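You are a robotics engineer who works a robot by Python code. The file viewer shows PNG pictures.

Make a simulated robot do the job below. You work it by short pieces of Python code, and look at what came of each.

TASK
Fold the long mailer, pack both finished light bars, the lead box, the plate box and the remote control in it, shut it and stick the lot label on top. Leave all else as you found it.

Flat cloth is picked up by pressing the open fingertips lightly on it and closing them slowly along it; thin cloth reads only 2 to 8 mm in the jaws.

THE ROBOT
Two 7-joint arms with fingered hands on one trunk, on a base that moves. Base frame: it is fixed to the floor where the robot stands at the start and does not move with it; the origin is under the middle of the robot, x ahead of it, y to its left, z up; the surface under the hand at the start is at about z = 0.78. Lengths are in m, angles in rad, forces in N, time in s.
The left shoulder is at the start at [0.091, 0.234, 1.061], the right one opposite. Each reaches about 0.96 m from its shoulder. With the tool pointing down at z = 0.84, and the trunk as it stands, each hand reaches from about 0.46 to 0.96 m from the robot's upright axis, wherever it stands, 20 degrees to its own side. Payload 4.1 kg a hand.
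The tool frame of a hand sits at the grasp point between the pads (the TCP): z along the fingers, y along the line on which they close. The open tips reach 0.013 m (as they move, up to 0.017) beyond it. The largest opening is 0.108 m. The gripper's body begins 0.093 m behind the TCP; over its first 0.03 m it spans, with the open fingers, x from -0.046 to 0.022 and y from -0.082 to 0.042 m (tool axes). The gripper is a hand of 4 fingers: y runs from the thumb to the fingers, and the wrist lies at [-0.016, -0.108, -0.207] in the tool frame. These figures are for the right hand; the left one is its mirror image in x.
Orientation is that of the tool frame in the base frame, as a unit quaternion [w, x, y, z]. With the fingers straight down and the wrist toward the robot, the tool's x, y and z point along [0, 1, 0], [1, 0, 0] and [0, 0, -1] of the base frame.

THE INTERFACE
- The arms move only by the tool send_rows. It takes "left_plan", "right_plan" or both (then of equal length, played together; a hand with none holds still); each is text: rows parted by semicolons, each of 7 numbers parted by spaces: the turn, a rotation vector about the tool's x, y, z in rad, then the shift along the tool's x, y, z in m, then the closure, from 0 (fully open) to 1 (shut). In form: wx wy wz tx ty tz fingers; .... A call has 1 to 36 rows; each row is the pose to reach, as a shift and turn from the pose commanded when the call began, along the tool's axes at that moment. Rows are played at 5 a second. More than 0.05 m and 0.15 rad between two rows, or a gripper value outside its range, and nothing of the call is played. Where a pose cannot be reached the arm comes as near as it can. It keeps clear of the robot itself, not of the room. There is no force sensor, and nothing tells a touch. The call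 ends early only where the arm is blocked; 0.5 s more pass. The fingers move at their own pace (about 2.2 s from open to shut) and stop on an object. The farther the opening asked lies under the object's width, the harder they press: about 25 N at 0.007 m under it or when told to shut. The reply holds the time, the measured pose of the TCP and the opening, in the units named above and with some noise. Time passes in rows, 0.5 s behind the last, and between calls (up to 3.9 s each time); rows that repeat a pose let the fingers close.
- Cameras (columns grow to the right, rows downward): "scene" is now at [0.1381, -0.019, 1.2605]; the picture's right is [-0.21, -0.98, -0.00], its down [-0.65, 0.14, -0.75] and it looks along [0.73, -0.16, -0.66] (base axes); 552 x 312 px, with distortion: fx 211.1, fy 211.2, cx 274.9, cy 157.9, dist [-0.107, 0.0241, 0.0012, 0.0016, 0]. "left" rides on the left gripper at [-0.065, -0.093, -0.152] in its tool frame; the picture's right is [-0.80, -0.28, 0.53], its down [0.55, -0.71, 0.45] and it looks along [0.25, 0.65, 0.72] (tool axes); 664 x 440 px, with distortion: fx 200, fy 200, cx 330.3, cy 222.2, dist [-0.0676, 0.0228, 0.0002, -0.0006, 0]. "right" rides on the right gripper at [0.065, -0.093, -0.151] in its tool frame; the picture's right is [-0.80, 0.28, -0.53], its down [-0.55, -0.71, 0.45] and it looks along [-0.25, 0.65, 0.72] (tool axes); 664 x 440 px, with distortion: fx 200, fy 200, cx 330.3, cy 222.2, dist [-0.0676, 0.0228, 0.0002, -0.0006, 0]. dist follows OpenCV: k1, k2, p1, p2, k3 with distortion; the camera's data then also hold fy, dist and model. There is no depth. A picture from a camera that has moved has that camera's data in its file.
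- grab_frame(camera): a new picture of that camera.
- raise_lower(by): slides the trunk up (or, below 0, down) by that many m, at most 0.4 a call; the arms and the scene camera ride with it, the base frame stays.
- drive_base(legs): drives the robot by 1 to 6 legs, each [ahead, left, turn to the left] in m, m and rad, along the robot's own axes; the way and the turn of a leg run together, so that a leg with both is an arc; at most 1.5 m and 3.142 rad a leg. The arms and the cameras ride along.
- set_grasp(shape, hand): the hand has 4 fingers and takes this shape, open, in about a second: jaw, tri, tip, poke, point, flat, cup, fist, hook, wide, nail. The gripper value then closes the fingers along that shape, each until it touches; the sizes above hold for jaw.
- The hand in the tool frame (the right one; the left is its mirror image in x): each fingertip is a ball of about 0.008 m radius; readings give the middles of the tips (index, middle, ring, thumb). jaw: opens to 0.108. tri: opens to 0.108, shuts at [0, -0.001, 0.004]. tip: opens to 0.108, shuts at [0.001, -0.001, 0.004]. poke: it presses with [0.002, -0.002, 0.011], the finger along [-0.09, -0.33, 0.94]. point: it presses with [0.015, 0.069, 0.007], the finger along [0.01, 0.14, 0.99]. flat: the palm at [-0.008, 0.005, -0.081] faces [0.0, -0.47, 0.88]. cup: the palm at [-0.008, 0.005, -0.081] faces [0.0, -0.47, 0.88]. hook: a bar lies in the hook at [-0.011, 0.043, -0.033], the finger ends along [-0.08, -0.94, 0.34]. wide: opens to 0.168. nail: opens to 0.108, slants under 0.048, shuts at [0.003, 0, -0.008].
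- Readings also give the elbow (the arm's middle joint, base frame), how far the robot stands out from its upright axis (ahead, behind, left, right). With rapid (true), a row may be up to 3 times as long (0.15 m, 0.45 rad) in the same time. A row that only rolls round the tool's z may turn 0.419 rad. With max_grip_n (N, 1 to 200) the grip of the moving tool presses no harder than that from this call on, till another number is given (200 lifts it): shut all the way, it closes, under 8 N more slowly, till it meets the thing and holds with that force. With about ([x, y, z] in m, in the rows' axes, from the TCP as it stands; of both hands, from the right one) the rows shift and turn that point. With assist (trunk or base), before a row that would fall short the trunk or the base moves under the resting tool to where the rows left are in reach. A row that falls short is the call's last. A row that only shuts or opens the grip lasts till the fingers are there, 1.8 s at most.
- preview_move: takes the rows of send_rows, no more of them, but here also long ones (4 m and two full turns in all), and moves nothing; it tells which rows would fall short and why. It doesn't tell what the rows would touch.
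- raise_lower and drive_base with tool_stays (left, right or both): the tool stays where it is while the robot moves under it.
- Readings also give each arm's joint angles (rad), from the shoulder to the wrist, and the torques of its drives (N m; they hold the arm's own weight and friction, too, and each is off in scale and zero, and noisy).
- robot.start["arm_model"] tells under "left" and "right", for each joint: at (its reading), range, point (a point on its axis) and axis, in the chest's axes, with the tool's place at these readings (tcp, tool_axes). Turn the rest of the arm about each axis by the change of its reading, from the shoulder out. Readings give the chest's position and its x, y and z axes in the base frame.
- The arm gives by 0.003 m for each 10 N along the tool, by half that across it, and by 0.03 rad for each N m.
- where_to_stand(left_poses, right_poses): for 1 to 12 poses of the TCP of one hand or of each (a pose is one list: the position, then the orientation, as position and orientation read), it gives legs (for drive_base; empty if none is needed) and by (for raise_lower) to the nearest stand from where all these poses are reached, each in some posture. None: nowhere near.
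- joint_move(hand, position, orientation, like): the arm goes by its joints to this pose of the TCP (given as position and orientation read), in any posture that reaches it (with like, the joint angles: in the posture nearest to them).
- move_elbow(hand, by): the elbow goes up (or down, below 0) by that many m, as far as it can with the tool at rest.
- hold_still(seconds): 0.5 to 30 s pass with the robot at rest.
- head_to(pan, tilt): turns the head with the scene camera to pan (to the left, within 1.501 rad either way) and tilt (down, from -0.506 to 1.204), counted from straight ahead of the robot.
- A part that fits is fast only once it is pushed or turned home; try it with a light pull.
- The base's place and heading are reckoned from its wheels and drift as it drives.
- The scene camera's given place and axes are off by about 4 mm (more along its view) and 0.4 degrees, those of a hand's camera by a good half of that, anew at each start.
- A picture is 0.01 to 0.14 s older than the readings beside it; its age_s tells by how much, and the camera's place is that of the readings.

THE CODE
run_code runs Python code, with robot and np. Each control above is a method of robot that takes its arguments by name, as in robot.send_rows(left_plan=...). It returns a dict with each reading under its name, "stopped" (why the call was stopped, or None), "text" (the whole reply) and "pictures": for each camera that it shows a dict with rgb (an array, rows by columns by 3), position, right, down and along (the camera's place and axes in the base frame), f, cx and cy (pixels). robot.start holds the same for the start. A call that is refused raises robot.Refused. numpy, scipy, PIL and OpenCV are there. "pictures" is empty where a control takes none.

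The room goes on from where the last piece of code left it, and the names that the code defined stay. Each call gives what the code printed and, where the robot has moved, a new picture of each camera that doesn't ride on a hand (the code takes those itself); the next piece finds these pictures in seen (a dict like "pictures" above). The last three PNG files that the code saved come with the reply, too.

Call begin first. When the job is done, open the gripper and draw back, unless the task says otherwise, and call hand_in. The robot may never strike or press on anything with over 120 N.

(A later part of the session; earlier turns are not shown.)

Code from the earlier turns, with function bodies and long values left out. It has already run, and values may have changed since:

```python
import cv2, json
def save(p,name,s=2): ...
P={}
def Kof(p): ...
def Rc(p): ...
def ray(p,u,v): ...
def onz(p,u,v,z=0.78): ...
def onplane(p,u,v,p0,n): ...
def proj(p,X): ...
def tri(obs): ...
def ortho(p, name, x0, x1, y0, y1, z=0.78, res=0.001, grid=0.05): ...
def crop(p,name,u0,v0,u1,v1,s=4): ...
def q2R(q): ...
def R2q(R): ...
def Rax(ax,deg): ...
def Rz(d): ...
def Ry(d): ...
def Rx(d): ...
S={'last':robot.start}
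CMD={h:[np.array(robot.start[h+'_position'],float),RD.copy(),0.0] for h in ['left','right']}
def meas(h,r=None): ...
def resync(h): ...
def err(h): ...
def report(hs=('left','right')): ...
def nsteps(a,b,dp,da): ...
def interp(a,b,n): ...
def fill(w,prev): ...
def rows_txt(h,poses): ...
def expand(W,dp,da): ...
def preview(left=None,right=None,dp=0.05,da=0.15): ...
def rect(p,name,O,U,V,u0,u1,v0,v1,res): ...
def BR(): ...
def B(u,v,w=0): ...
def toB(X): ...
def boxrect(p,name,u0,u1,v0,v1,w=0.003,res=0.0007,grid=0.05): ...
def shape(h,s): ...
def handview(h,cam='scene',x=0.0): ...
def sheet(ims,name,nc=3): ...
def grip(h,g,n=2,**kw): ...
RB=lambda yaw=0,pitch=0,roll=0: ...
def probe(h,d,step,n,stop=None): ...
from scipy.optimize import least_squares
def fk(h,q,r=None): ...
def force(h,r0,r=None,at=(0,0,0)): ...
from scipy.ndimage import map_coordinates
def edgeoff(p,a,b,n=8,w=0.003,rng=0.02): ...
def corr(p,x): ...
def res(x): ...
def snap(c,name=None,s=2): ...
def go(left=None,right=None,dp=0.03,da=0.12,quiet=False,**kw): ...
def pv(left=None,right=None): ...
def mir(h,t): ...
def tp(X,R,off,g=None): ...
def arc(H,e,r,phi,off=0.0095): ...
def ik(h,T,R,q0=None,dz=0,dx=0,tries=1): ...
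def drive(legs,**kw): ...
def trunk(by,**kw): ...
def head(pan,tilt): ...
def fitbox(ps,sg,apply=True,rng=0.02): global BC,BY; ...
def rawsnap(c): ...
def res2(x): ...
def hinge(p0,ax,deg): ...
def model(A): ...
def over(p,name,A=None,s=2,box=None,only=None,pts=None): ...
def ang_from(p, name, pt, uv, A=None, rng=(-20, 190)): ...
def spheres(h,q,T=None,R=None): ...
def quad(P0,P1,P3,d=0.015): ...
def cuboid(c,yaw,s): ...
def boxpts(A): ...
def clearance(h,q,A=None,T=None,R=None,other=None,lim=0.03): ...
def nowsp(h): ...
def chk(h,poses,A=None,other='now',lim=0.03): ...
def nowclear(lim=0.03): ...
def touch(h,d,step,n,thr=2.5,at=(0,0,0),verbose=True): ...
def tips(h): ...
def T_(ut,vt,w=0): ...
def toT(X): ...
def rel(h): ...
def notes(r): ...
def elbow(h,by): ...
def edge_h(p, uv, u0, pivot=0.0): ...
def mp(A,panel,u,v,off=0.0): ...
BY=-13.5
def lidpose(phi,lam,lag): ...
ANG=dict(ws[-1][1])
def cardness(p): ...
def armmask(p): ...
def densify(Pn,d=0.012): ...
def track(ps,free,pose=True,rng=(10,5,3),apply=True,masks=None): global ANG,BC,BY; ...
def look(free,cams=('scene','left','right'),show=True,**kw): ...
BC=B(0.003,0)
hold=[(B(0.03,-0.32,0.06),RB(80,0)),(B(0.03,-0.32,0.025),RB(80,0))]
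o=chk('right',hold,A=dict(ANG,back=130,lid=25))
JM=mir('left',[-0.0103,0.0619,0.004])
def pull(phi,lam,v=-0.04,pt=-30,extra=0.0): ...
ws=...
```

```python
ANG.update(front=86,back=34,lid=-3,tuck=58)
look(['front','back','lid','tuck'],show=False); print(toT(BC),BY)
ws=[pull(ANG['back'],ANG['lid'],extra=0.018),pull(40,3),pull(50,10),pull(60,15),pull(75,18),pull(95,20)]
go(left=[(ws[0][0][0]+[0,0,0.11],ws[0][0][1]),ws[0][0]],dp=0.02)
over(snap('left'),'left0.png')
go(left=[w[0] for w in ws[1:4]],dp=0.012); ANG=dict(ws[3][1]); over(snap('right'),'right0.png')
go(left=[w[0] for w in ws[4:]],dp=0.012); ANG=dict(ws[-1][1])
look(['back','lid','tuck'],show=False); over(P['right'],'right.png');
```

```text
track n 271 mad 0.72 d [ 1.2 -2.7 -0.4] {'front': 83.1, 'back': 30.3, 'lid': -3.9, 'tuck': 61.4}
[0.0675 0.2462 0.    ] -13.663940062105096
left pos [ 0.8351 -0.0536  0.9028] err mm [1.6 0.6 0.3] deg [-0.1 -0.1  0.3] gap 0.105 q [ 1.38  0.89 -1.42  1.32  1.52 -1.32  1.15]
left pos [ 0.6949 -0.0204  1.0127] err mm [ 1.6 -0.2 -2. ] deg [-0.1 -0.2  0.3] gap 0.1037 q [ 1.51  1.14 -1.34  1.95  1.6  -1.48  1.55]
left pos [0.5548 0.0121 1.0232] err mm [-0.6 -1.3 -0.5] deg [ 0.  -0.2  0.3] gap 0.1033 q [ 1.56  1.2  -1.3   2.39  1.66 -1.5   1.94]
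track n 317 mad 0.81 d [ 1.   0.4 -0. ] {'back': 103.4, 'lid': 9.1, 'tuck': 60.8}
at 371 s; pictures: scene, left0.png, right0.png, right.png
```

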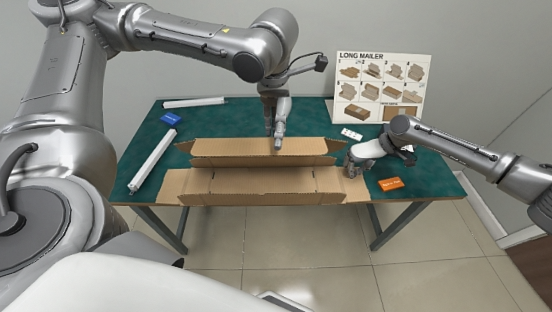

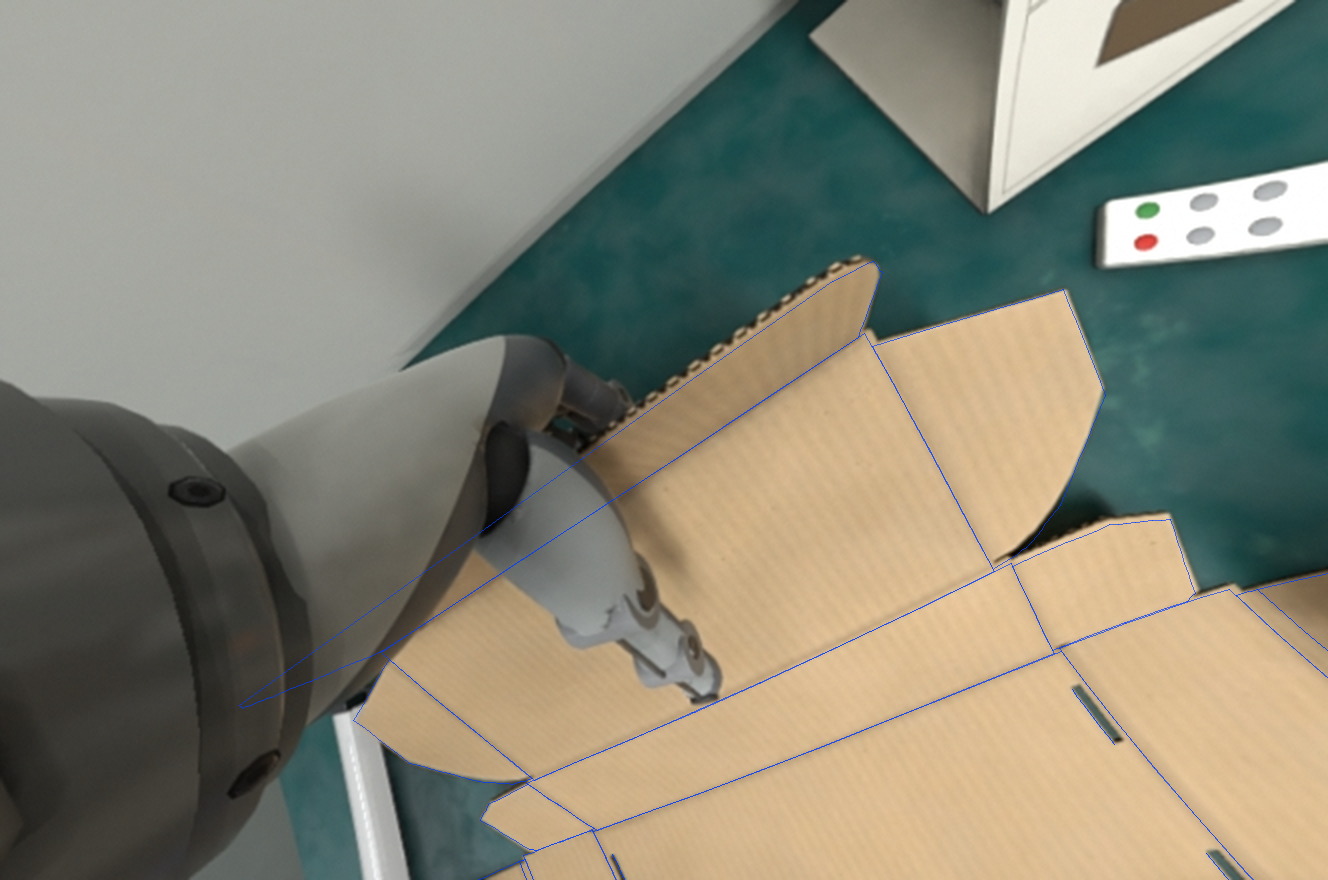

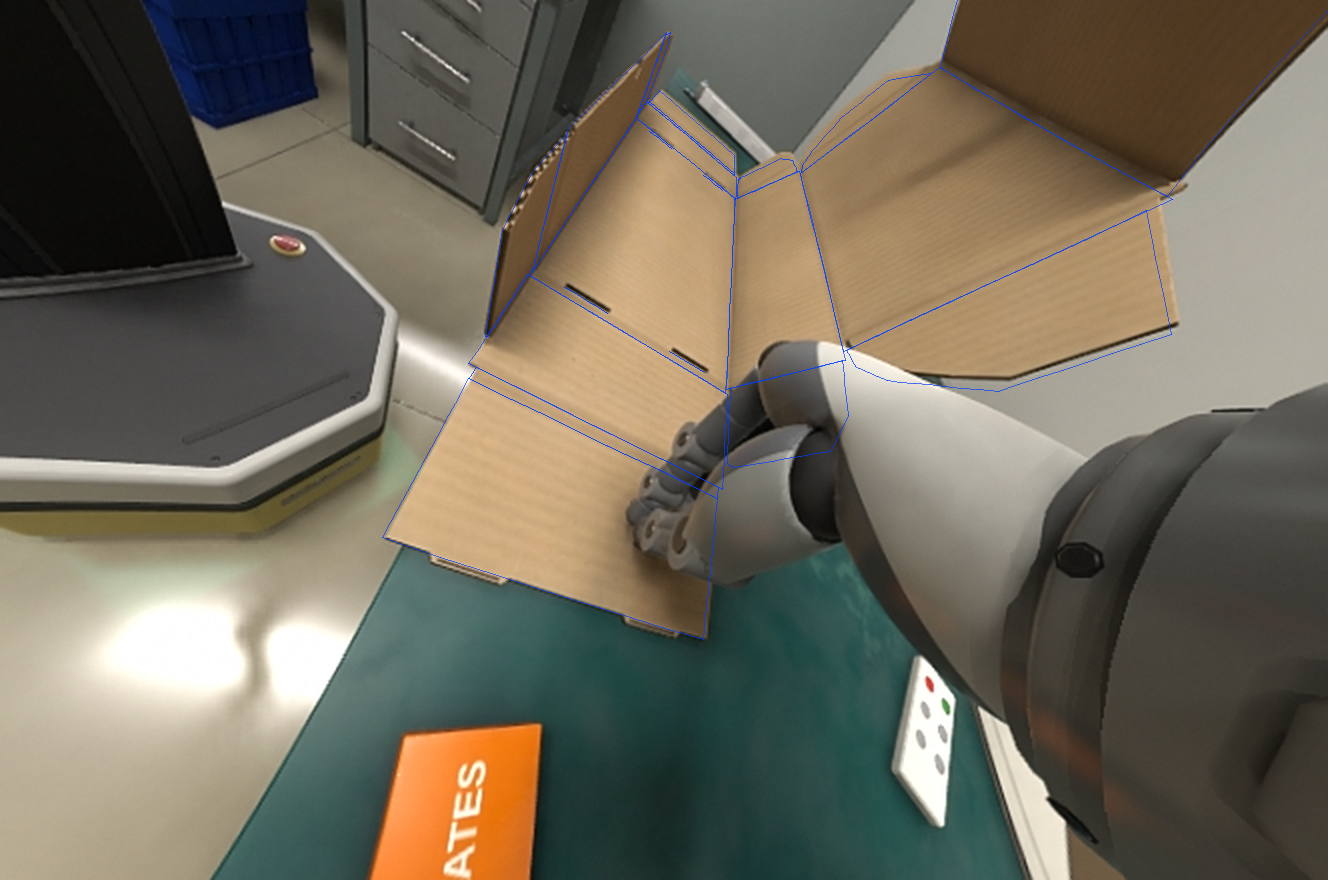

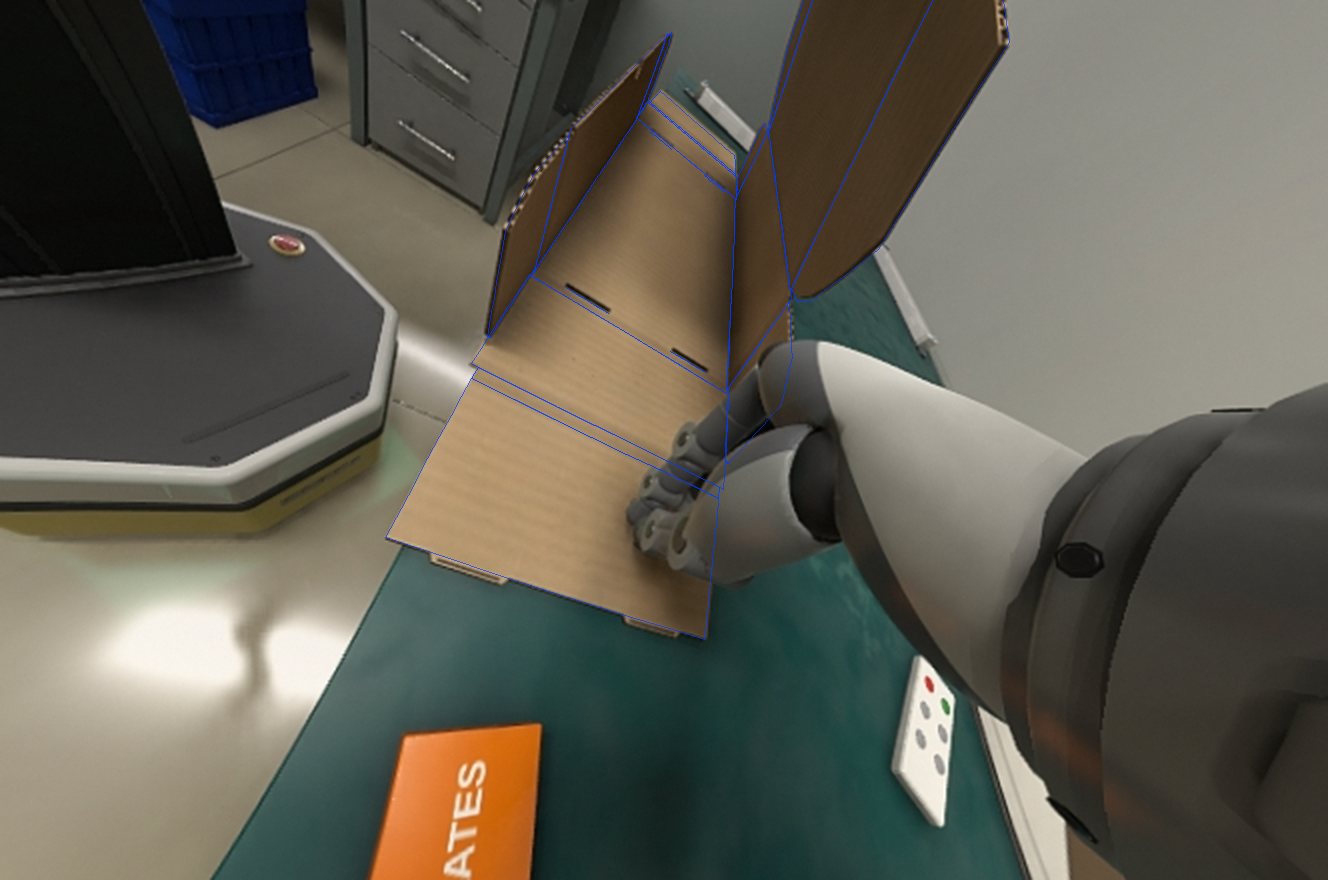

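```python
r=robot.drive_base(legs=[[-0.11,-0.045,0]],tool_stays='both'); S['last']=r; print(notes(r),r['stopped'],r['robot x, y, heading']); report()
look(['back','lid','tuck'],show=False)
ws=[pull(112,9),pull(121,9),pull(130,9)]
chk('left',[w[0] for w in ws],A=[w[1] for w in ws])
go(left=[w[0] for w in ws],dp=0.012); ANG=dict(ws[-1][1])
look(['back','lid','tuck'],show=False); over(P['right'],'right0.png')
ws=[pull(118,6),pull(105,3),pull(95,1),pull(86,0),pull(80,0,extra=0.01)]
go(left=[w[0] for w in ws],dp=0.012); ANG.update(back=89,lid=0)
look(['front','back','lid','tuck'],show=False); over(P['right'],'right.png'); over(P['scene'],'scene.png',s=3);
```

```text
['cut short leg 1'] None [-0.0144, 0.2024, -0.655]
left pos [0.5576 0.0133 1.0224] err mm [ 2.2 -0.1 -1.3] deg [-0.1 -0.2  0.3] gap 0.1034 q [ 1.52  1.16 -1.31  2.08  1.62 -1.51  1.66]
right pos [ 0.5525 -0.2589  0.7951] err mm [ 0.9  1.4 10.1] deg [ 0.7 -0.1  0.1] gap 0.0004 q [ 1.3   0.32 -1.18  0.72  2.   -1.23 -1.36]
track n 325 mad 1.05 d [-0.  -2.   0.3] {'back': 103.2, 'lid': 10.0, 'tuck': 75.9}
0 ikerr 0.0 margin 0.33 [ 1.7  1.2 -1.6  2.2  1.7 -1.3  1.7] {}
1 ikerr 0.0 margin 0.24 [ 1.7  1.2 -1.6  2.3  1.6 -1.3  1.8] {}
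2 ikerr 0.0 margin 0.16 [ 1.6  1.2 -1.6  2.4  1.5 -1.3  1.9] {}
left pos [0.4678 0.0312 0.9725] err mm [ 2.  -1.8 -1.8] deg [-0.1 -0.2  0.1] gap 0.1034 q [ 1.44  1.15 -1.34  2.37  1.51 -1.47  1.95]
track n 383 mad 0.80 d [-0.5  1.5  0.2] {'back': 127.5, 'lid': 16.2, 'tuck': 63.6}
left pos [ 0.6669 -0.0115  1.0239] err mm [ 2.1  1.2 -1.8] deg [-0.1 -0.1  0.5] gap 0.1049 q [ 1.5   1.06 -1.31  1.68  1.6  -1.52  1.36]
track n 383 mad 1.13 d [-1.5  0.2  0.5] {'front': 83.3, 'back': 88.4, 'lid': 1.9, 'tuck': 71.8}
at 385 s; pictures: scene, right0.png, right.png, scene.png
```

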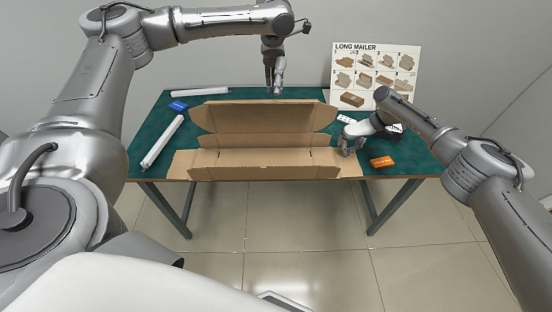

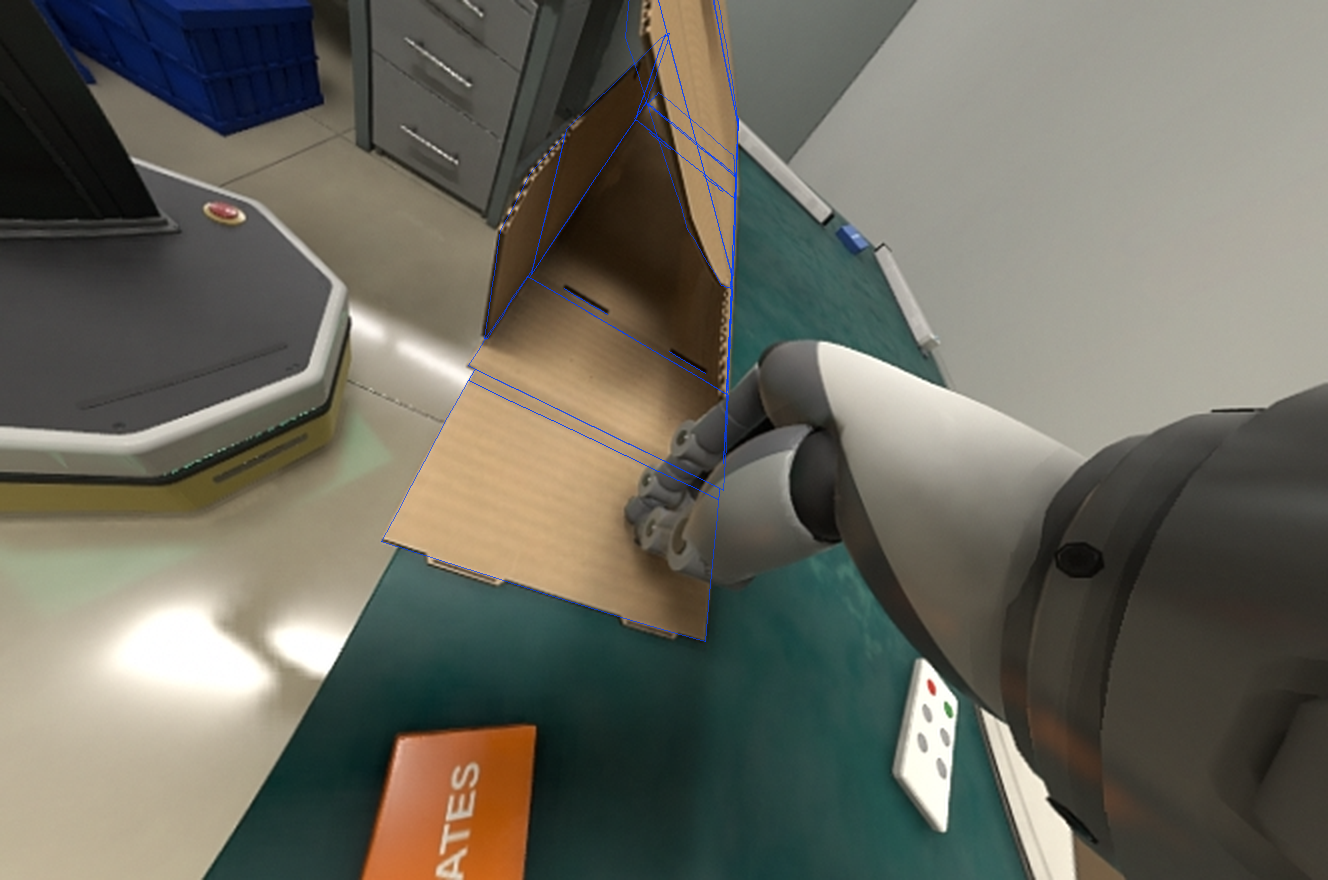

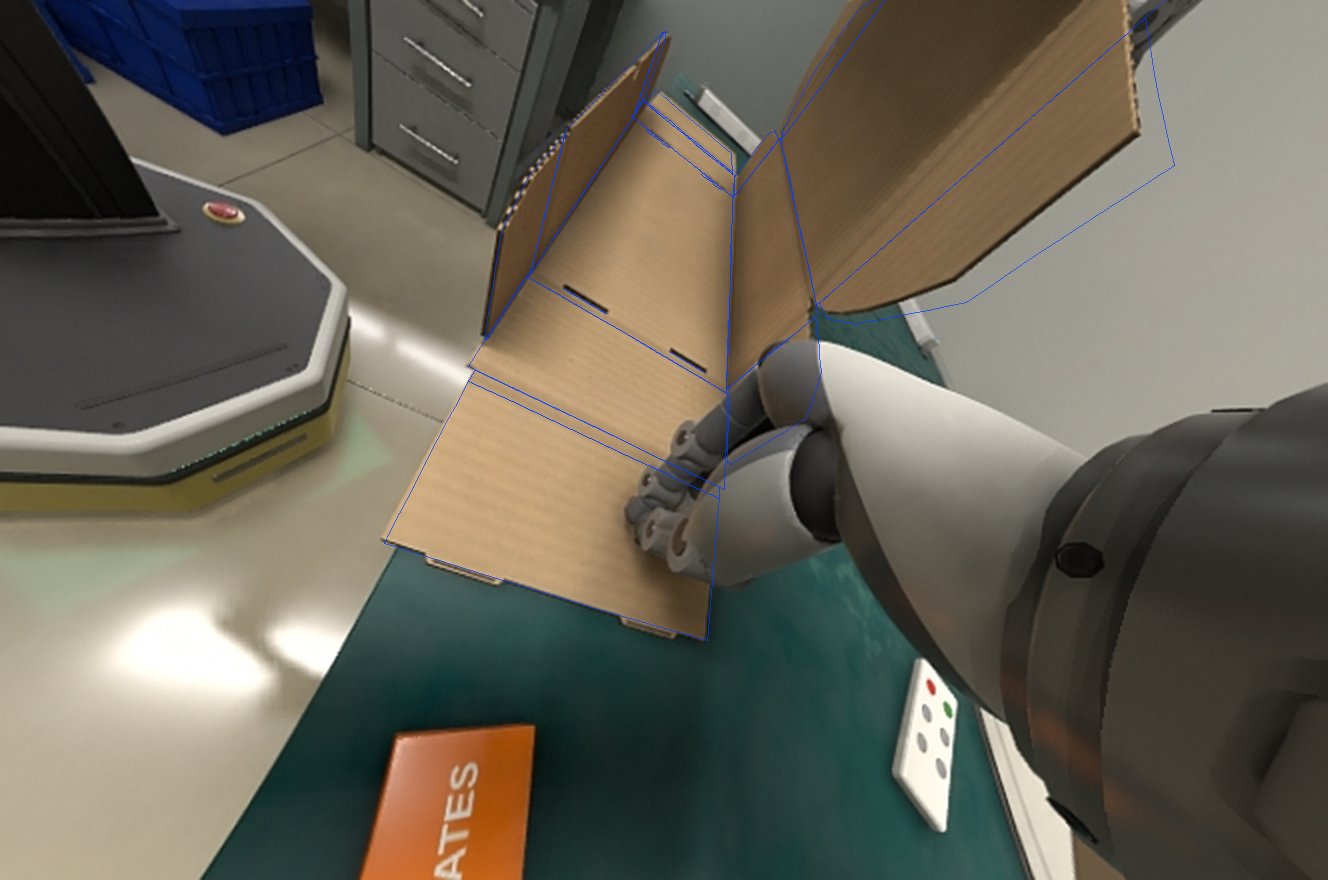

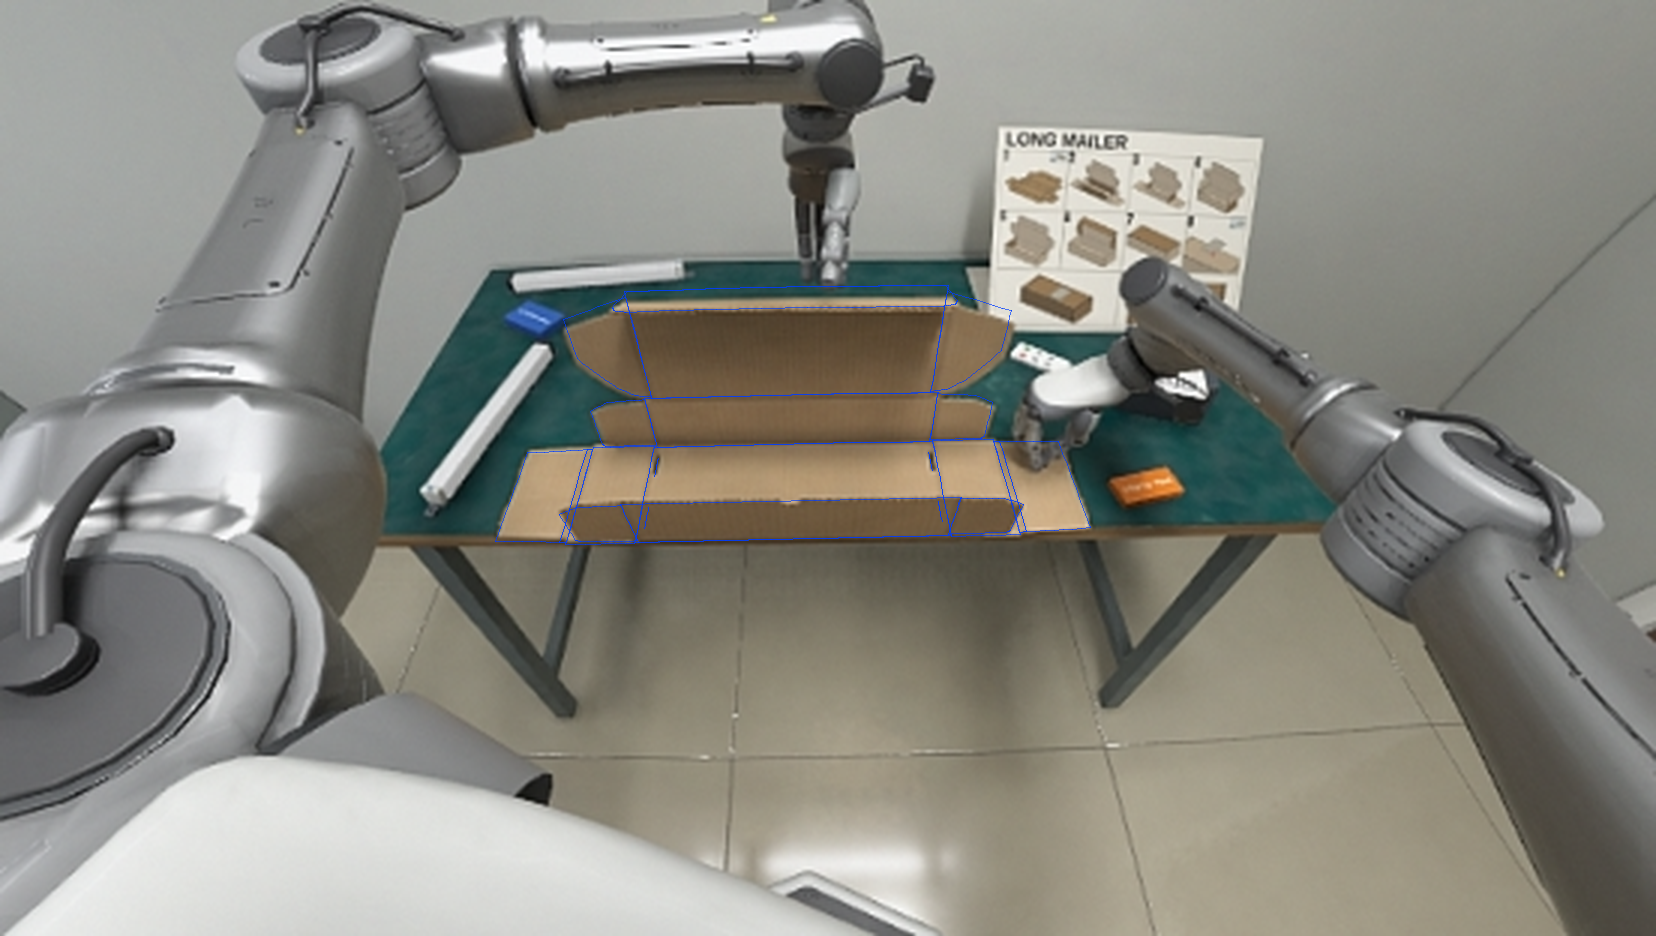

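```python
ANG.update(back=90.5,lid=4,tuck=62)
look(['front','back','lid','tuck'],show=False)
go(left=[(CMD['left'][0]+[0.01,0,0.07],),(B(0.08,0.36,0.33),RB(-20,-20)),(B(-0.12,0.40,0.25),RB(-20,-10))],right=[(CMD['right'][0]+[0,0,0.04],),(B(-0.03,-0.36,0.15),RB(50,0)),(B(-0.12,-0.42,0.22),RB(10,-10))])
def stand(u,v,yaw=0):
    x,y,th=S['last']['robot x, y, heading']; d=Rz(np.degrees(th)).T@(B(u,v,0)-[x,y,0.78]); return [[float(d[0]),float(d[1]),0],[0,0,float(np.radians(BY+yaw)-th)]]
lg=stand(-0.58,0); print(lg, toB([*S['last']['robot x, y, heading'][:2],0]))
```

```text
track n 371 mad 1.27 d [ 1.6  1.1 -0.5] {'front': 83.1, 'back': 89.1, 'lid': 7.2, 'tuck': 58.9}
left pos [0.5691 0.4716 1.0298] err mm [-3.1 -1.4 -0.2] deg [ 0.1 -0.1  0.2] gap 0.1049 q [ 1.28  2.52 -1.55  2.44  1.69 -0.79  0.29]
right pos [ 0.3844 -0.3262  1.0097] err mm [ 0.4 -1.1  9.7] deg [0.6 0.1 0.1] gap 0.0004 q [ 1.6   1.16 -1.53  2.01  1.46 -0.95  0.65]
[[0.045293613723680494, 0.018306291589448506, 0], [0, 0, 0.4233674946998047]] [-0.6288  0.0019 -0.78  ]
at 392 s; pictures: scene
```

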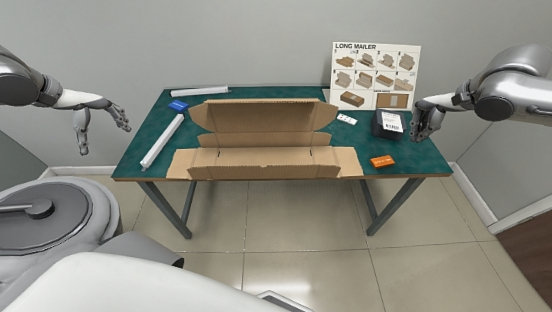

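```python
drive(lg,tool_stays='both'); head(0,0.72)
shape('left','point'); print(S['last']['left_fingertips'])
ps=look(['front','back','lid','tuck']); print(toT(BC),BY,toB([*S['last']['robot x, y, heading'][:2],0])); report()
```

```text
['cut short leg 1'] None [-0.001, 0.1968, -0.654]
[[-0.0153, 0.0716, -0.0013], [0.0114, -0.0083, -0.058], [0.0273, -0.0112, -0.0641], [-0.0116, 0.037, -0.028]]
track n 406 mad 0.71 d [ 1.3 -0.3 -0.2] {'front': 73.1, 'back': 92.6, 'lid': 3.0, 'tuck': 58.1}
[0.0693 0.2471 0.    ] -13.462699079319638 [-0.6158 -0.0022 -0.78  ]
left pos [0.5673 0.4719 1.0299] err mm [ 0.2 -0.1  0. ] deg [ 0.2 -0.  -0. ] gap 0.0002 q [ 1.28  2.56 -1.55  2.46  1.7  -0.79  0.28]
right pos [ 0.3839 -0.3265  1.009 ] err mm [ 0.3 -0.2 -0.1] deg [-0.1  0.1  0. ] gap 0.0004 q [ 1.59  1.19 -1.53  2.05  1.44 -0.95  0.67]
at 396 s; pictures: scene, scene.png, left.png, right.png
```

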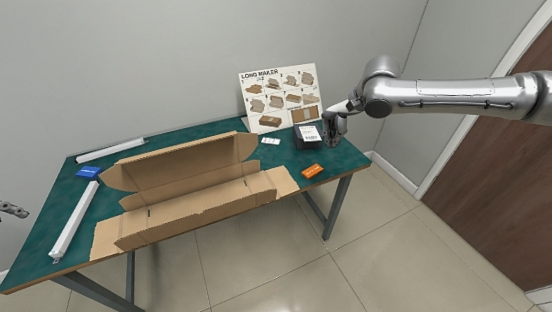

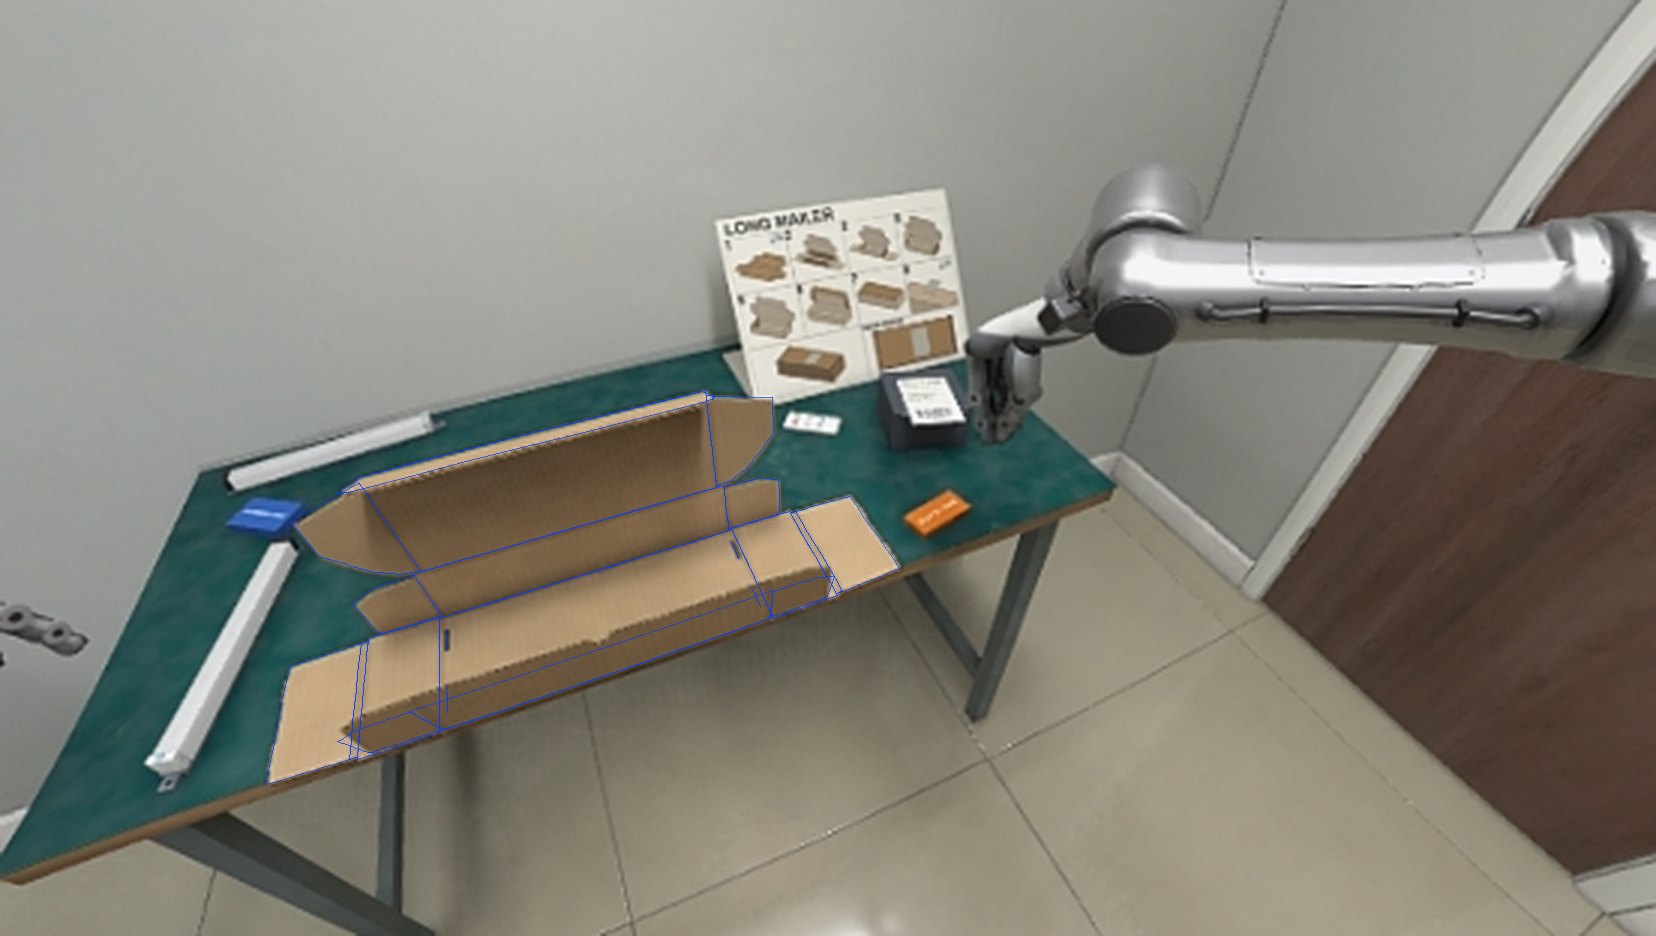

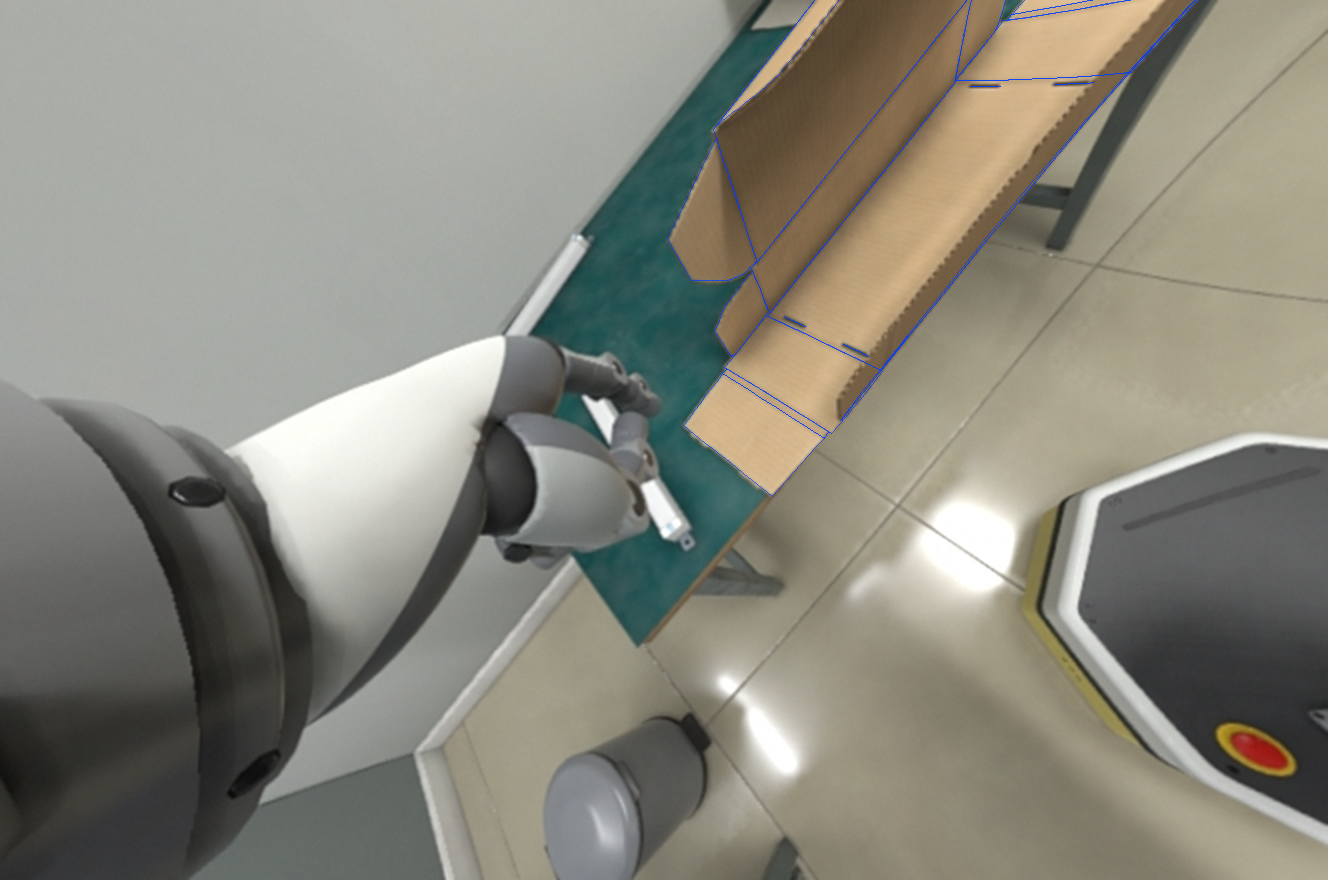

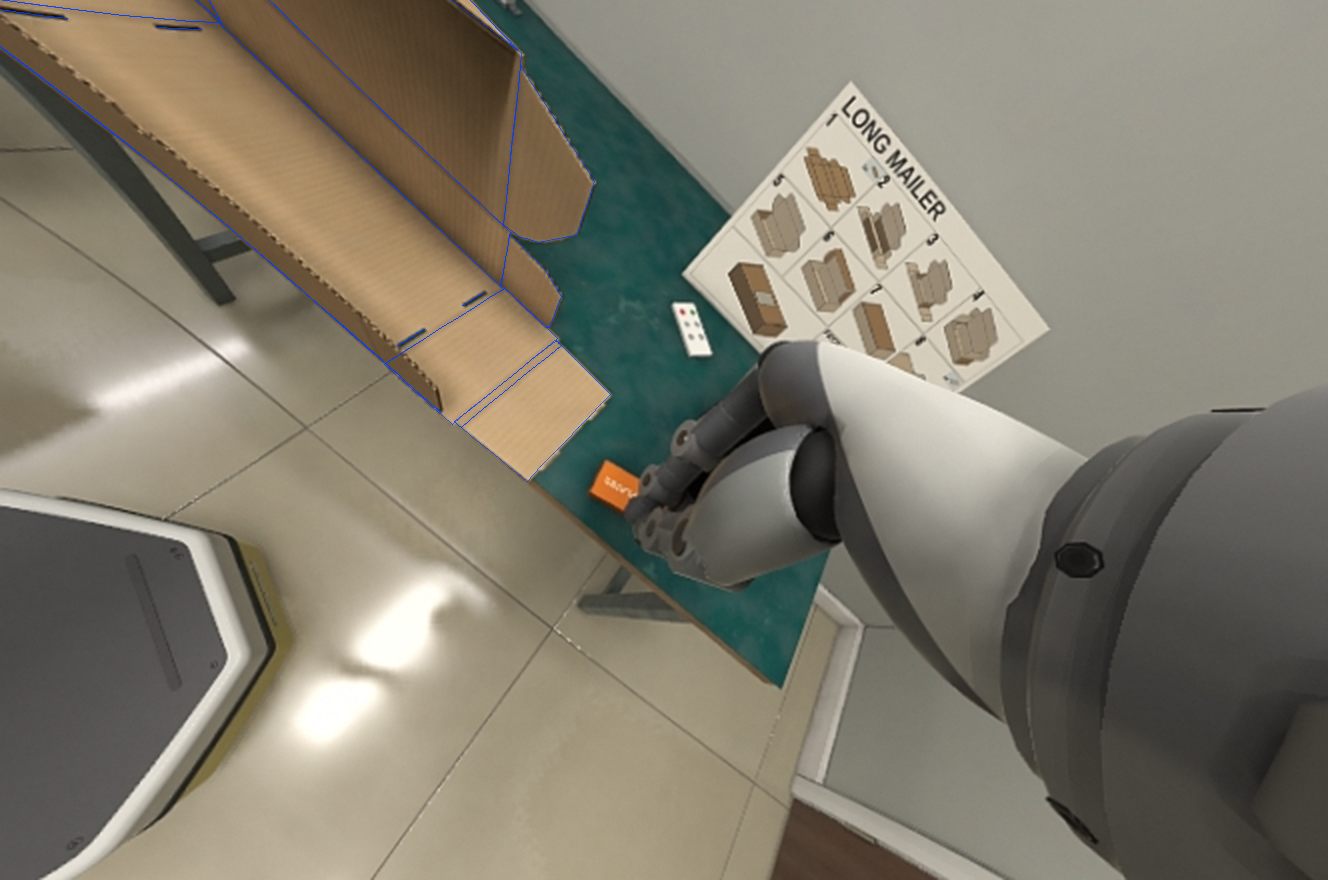

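```python
ANG['front']=84
lg=stand(-0.58,0); drive([lg[1]],tool_stays='both'); lg=stand(-0.58,0); print(lg); drive([lg[0]],tool_stays='both')
ps=look(['back','lid','tuck'],show=False); print(toT(BC),BY,toB([*S['last']['robot x, y, heading'][:2],0]))
PT=np.array([0.0155,0.070,-0.001])
def earpose(s,back,al,r=0.052,w=0.046,extra=0.0,pitch=20,yaw=None):
    # s=+1 left end, -1 right end
    h='left' if s>0 else 'right'; a=np.radians(al); k=1 if back else -1
    wall=np.radians(ANG['back'] if back else ANG['front'])
    u0=k*(0.0765+w*np.cos(wall))
    d=np.array([-k*np.sin(a),s*np.cos(a),0]); n=np.array([k*np.cos(a),s*np.sin(a),0])
    X=np.array([u0,s*0.18,w])+r*d+(0.0095+extra)*n
    if yaw is None: yaw=np.interp(al,[0,60,130],[-97,-88,-52]) if back else np.interp(al,[0,60,130],[-70,-85,-105])
    return tp(B(*X),RB(s*yaw,pitch),mir(h,PT))
hold=[(B(-0.06,-0.15,0.14),RB(30,0)),(B(-0.02,0.0,0.12),RB(30,0)),(B(-0.02,0.0,0.025),RB(30,0))]
o=chk('right',hold)
als=[0,20,45,70,90,110,130]
app=earpose(1,True,0,extra=0.015)
chk('left',[(app[0]+BR()@[0,0.07,0.08],app[1]),app]+[earpose(1,True,a) for a in als],A=[ANG,ANG]+[dict(ANG,beL=a) for a in als],other=o);
over(P['scene'],'scene.png',s=3);
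```

```text
[] None [0.0028, 0.1952, -0.24]
[[0.03167231709911713, 0.0030396436387844054, 0], [0, 0, 0.0050315748606630795]]
[] None [0.0285, 0.1933, -0.244]
track n 320 mad 0.77 d [-0.7  2.6  0.2] {'back': 92.8, 'lid': 3.0, 'tuck': 58.2}
[0.0686 0.2497 0.    ] -13.283867876551646 [-0.5855  0.0005 -0.78  ]
0 ikerr 0.0 margin 0.10 [ 1.2  1.2 -1.5  2.4  0.7 -1.   1.2] {'tuck': ('palm', 26)}
1 ikerr 0.0 margin 0.35 [ 1.2  0.8 -1.4  2.2  0.7 -1.2  1.3] {'lid': ('knuckle', 23), 'tuck': ('palm', 12)}
2 ikerr 0.0 margin 0.49 [ 0.9  0.6 -1.4  2.   0.5 -1.2  1.2] {}
0 ikerr 0.4 margin 0.11 [ 1.1  0.7 -0.2  0.4  1.6 -1.9 -1.8] {}
1 ikerr 0.1 margin 0.26 [ 1.1  0.5 -0.3  0.4  1.6 -1.8 -1.8] {}
2 ikerr 0.0 margin 0.39 [ 1.   0.7 -0.6  0.7  2.  -1.6 -1.7] {}
3 ikerr 0.0 margin 0.50 [ 0.8  0.8 -0.6  1.   2.  -1.5 -1.5] {}
4 ikerr 0.0 margin 0.60 [ 0.7  0.8 -0.5  1.2  2.  -1.4 -1.4] {}
5 ikerr 0.0 margin 0.75 [ 0.5  0.9 -0.4  1.5  1.9 -1.3 -1.2] {}
6 ikerr 0.0 margin 0.78 [ 0.4  0.9 -0.4  1.7  1.7 -1.1 -0.9] {}
7 ikerr 0.0 margin 0.60 [ 0.3  0.9 -0.4  1.9  1.5 -0.9 -0.6] {'dustL': ('knuckle', 29)}
8 ikerr 0.0 margin 0.48 [ 0.3  0.9 -0.6  2.   1.1 -0.7 -0.2] {}
at 403 s; pictures: scene, scene.png
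```

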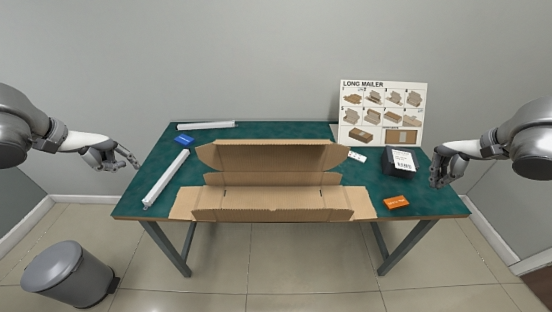

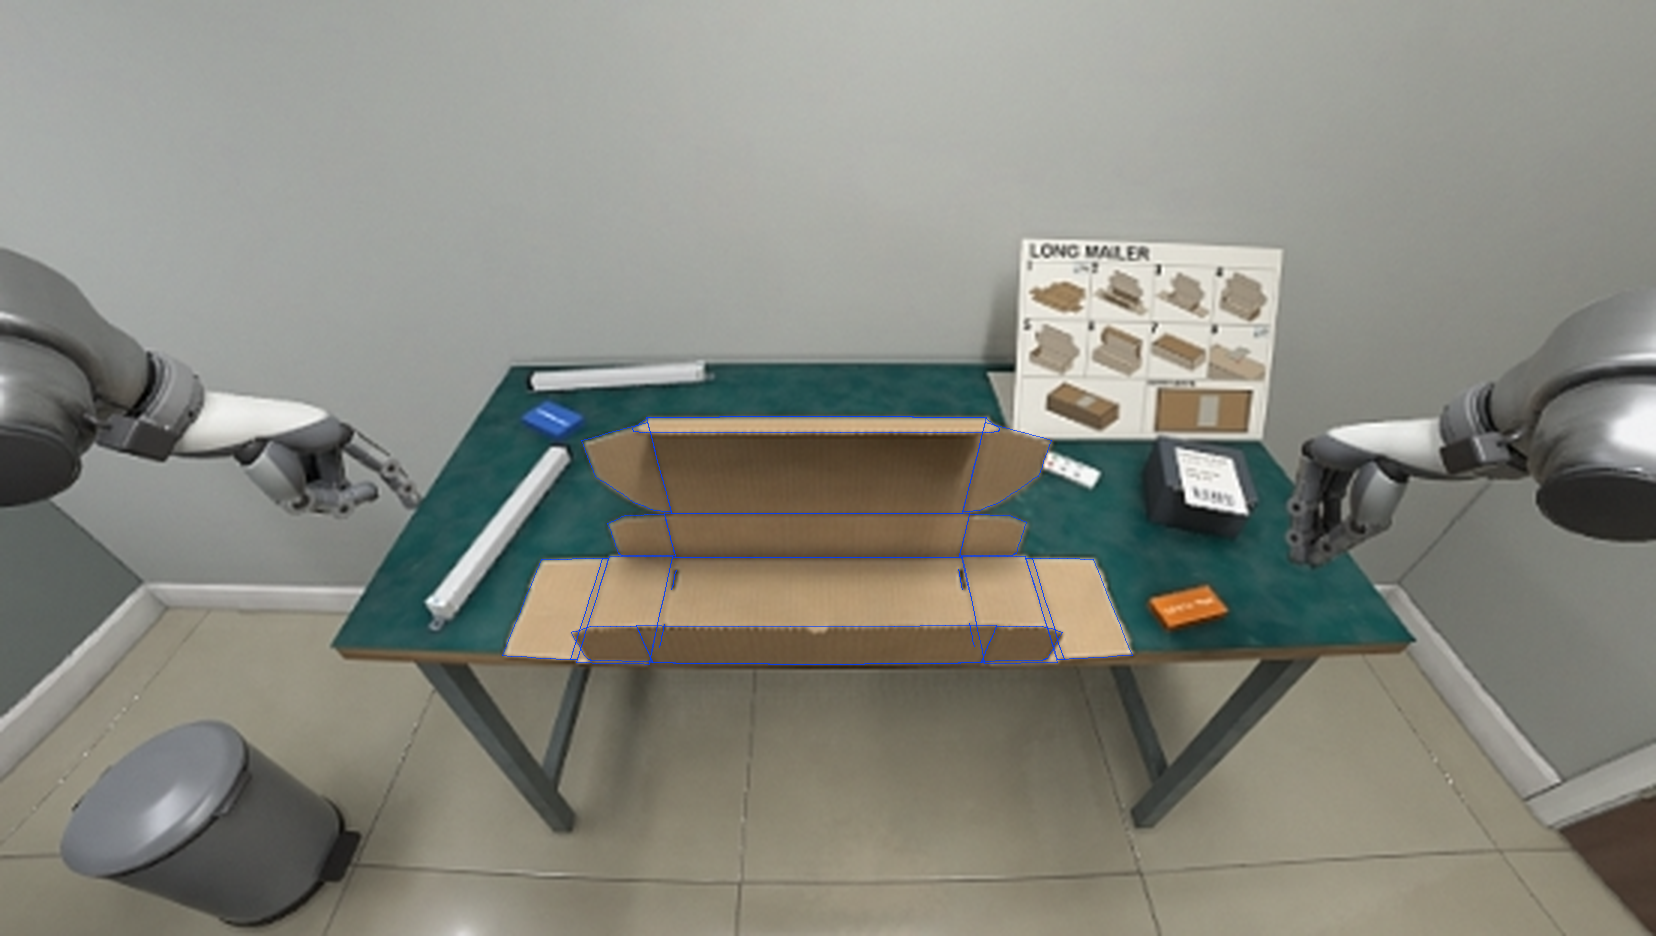

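```python
drive([[0.035,0,0]]); trunk(-0.03)
look(['back','lid','tuck'],show=False)
def earpose(s,back,al,r=0.052,w=0.04,extra=0.0,pitch=18,yaw=None):
    h='left' if s>0 else 'right'; a=np.radians(al); k=1 if back else -1
    wall=np.radians(ANG['back'] if back else ANG['front'])
    u0=k*(0.0765+w*np.cos(wall))
    d=np.array([-k*np.sin(a),s*np.cos(a),0]); n=np.array([k*np.cos(a),s*np.sin(a),0])
    X=np.array([u0,s*0.18,w])+r*d+(0.0095+extra)*n
    if yaw is None: yaw=np.interp(al,[0,60,130],[-86,-80,-52]) if back else np.interp(al,[0,60,130],[-65,-85,-100])
    return tp(B(*X),RB(s*yaw,pitch),mir(h,PT))
hold=[(B(-0.06,-0.25,0.15),RB(30,-5)),(B(-0.03,-0.02,0.11),RB(30,0)),(B(-0.025,0.0,0.08),RB(30,0)),(B(-0.025,0.0,0.025),RB(30,0))]
o=chk('right',hold)
app=earpose(1,True,0,extra=0.015)
pl=[(B(0.0,0.40,0.17),RB(-60,10)),(app[0]+BR()@[0,0.06,0.04],app[1]),app]
chk('left',pl,other=o)
go(right=hold); go(right=[(B(-0.025,0.0,0.006),)],dp=0.005)
go(left=pl,dp=0.025); nowclear()
look(['back','lid','tuck']);
```

```text
[] None [0.0638, 0.1847, -0.238]
[] None [0.0656, 0.1864, 1.1469]
track n 314 mad 0.72 d [ 0.3 -1.7 -0.1] {'back': 92.6, 'lid': 3.7, 'tuck': 60.8}
0 ikerr 0.0 margin 0.01 [ 1.   1.5 -1.1  2.5  1.  -1.   0.9] {}
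1 ikerr 0.0 margin 0.17 [ 1.3  0.9 -1.5  2.3  0.6 -1.2  1.4] {'tuck': ('palm', 21)}
2 ikerr 0.0 margin 0.25 [ 1.2  0.8 -1.5  2.3  0.6 -1.3  1.4] {}
3 ikerr 0.0 margin 0.32 [ 1.   0.7 -1.4  2.2  0.5 -1.3  1.3] {'front': ('thumb', 29)}
0 ikerr 0.0 margin 0.56 [ 0.8  1.7 -0.9  1.9  2.3 -0.8 -0.8] {}
1 ikerr 0.0 margin 0.54 [ 0.8  1.  -0.5  1.2  2.  -1.5 -1.3] {}
2 ikerr 0.0 margin 0.64 [ 0.7  0.9 -0.5  1.3  1.9 -1.4 -1.3] {}
right pos [0.5775 0.0635 0.8051] err mm [3.7 1.1 0.1] deg [ 0.  -0.2 -0.2] gap 0.0004 q [ 1.43  0.74 -1.87  2.19  0.41 -1.02  1.7 ]
right pos [0.5788 0.0637 0.7958] err mm [5.  1.3 9.8] deg [ 0.1 -1.  -0.2] gap 0.0004 q [ 1.39  0.73 -1.87  2.17  0.37 -1.02  1.7 ]
left pos [0.7764 0.3248 0.7987] err mm [2.1 2.5 1.3] deg [ 0.1 -0.2  0.1] gap 0.0002 q [ 1.03  1.08 -1.16  1.23  2.49 -1.09 -1.52]
left {}
right {'front': ('thumb', 26)}
track n 279 mad 0.52 d [-1.2  0.  -0. ] {'back': 92.4, 'lid': 2.5, 'tuck': 58.1}
at 417 s; pictures: scene, scene.png, left.png, right.png
```

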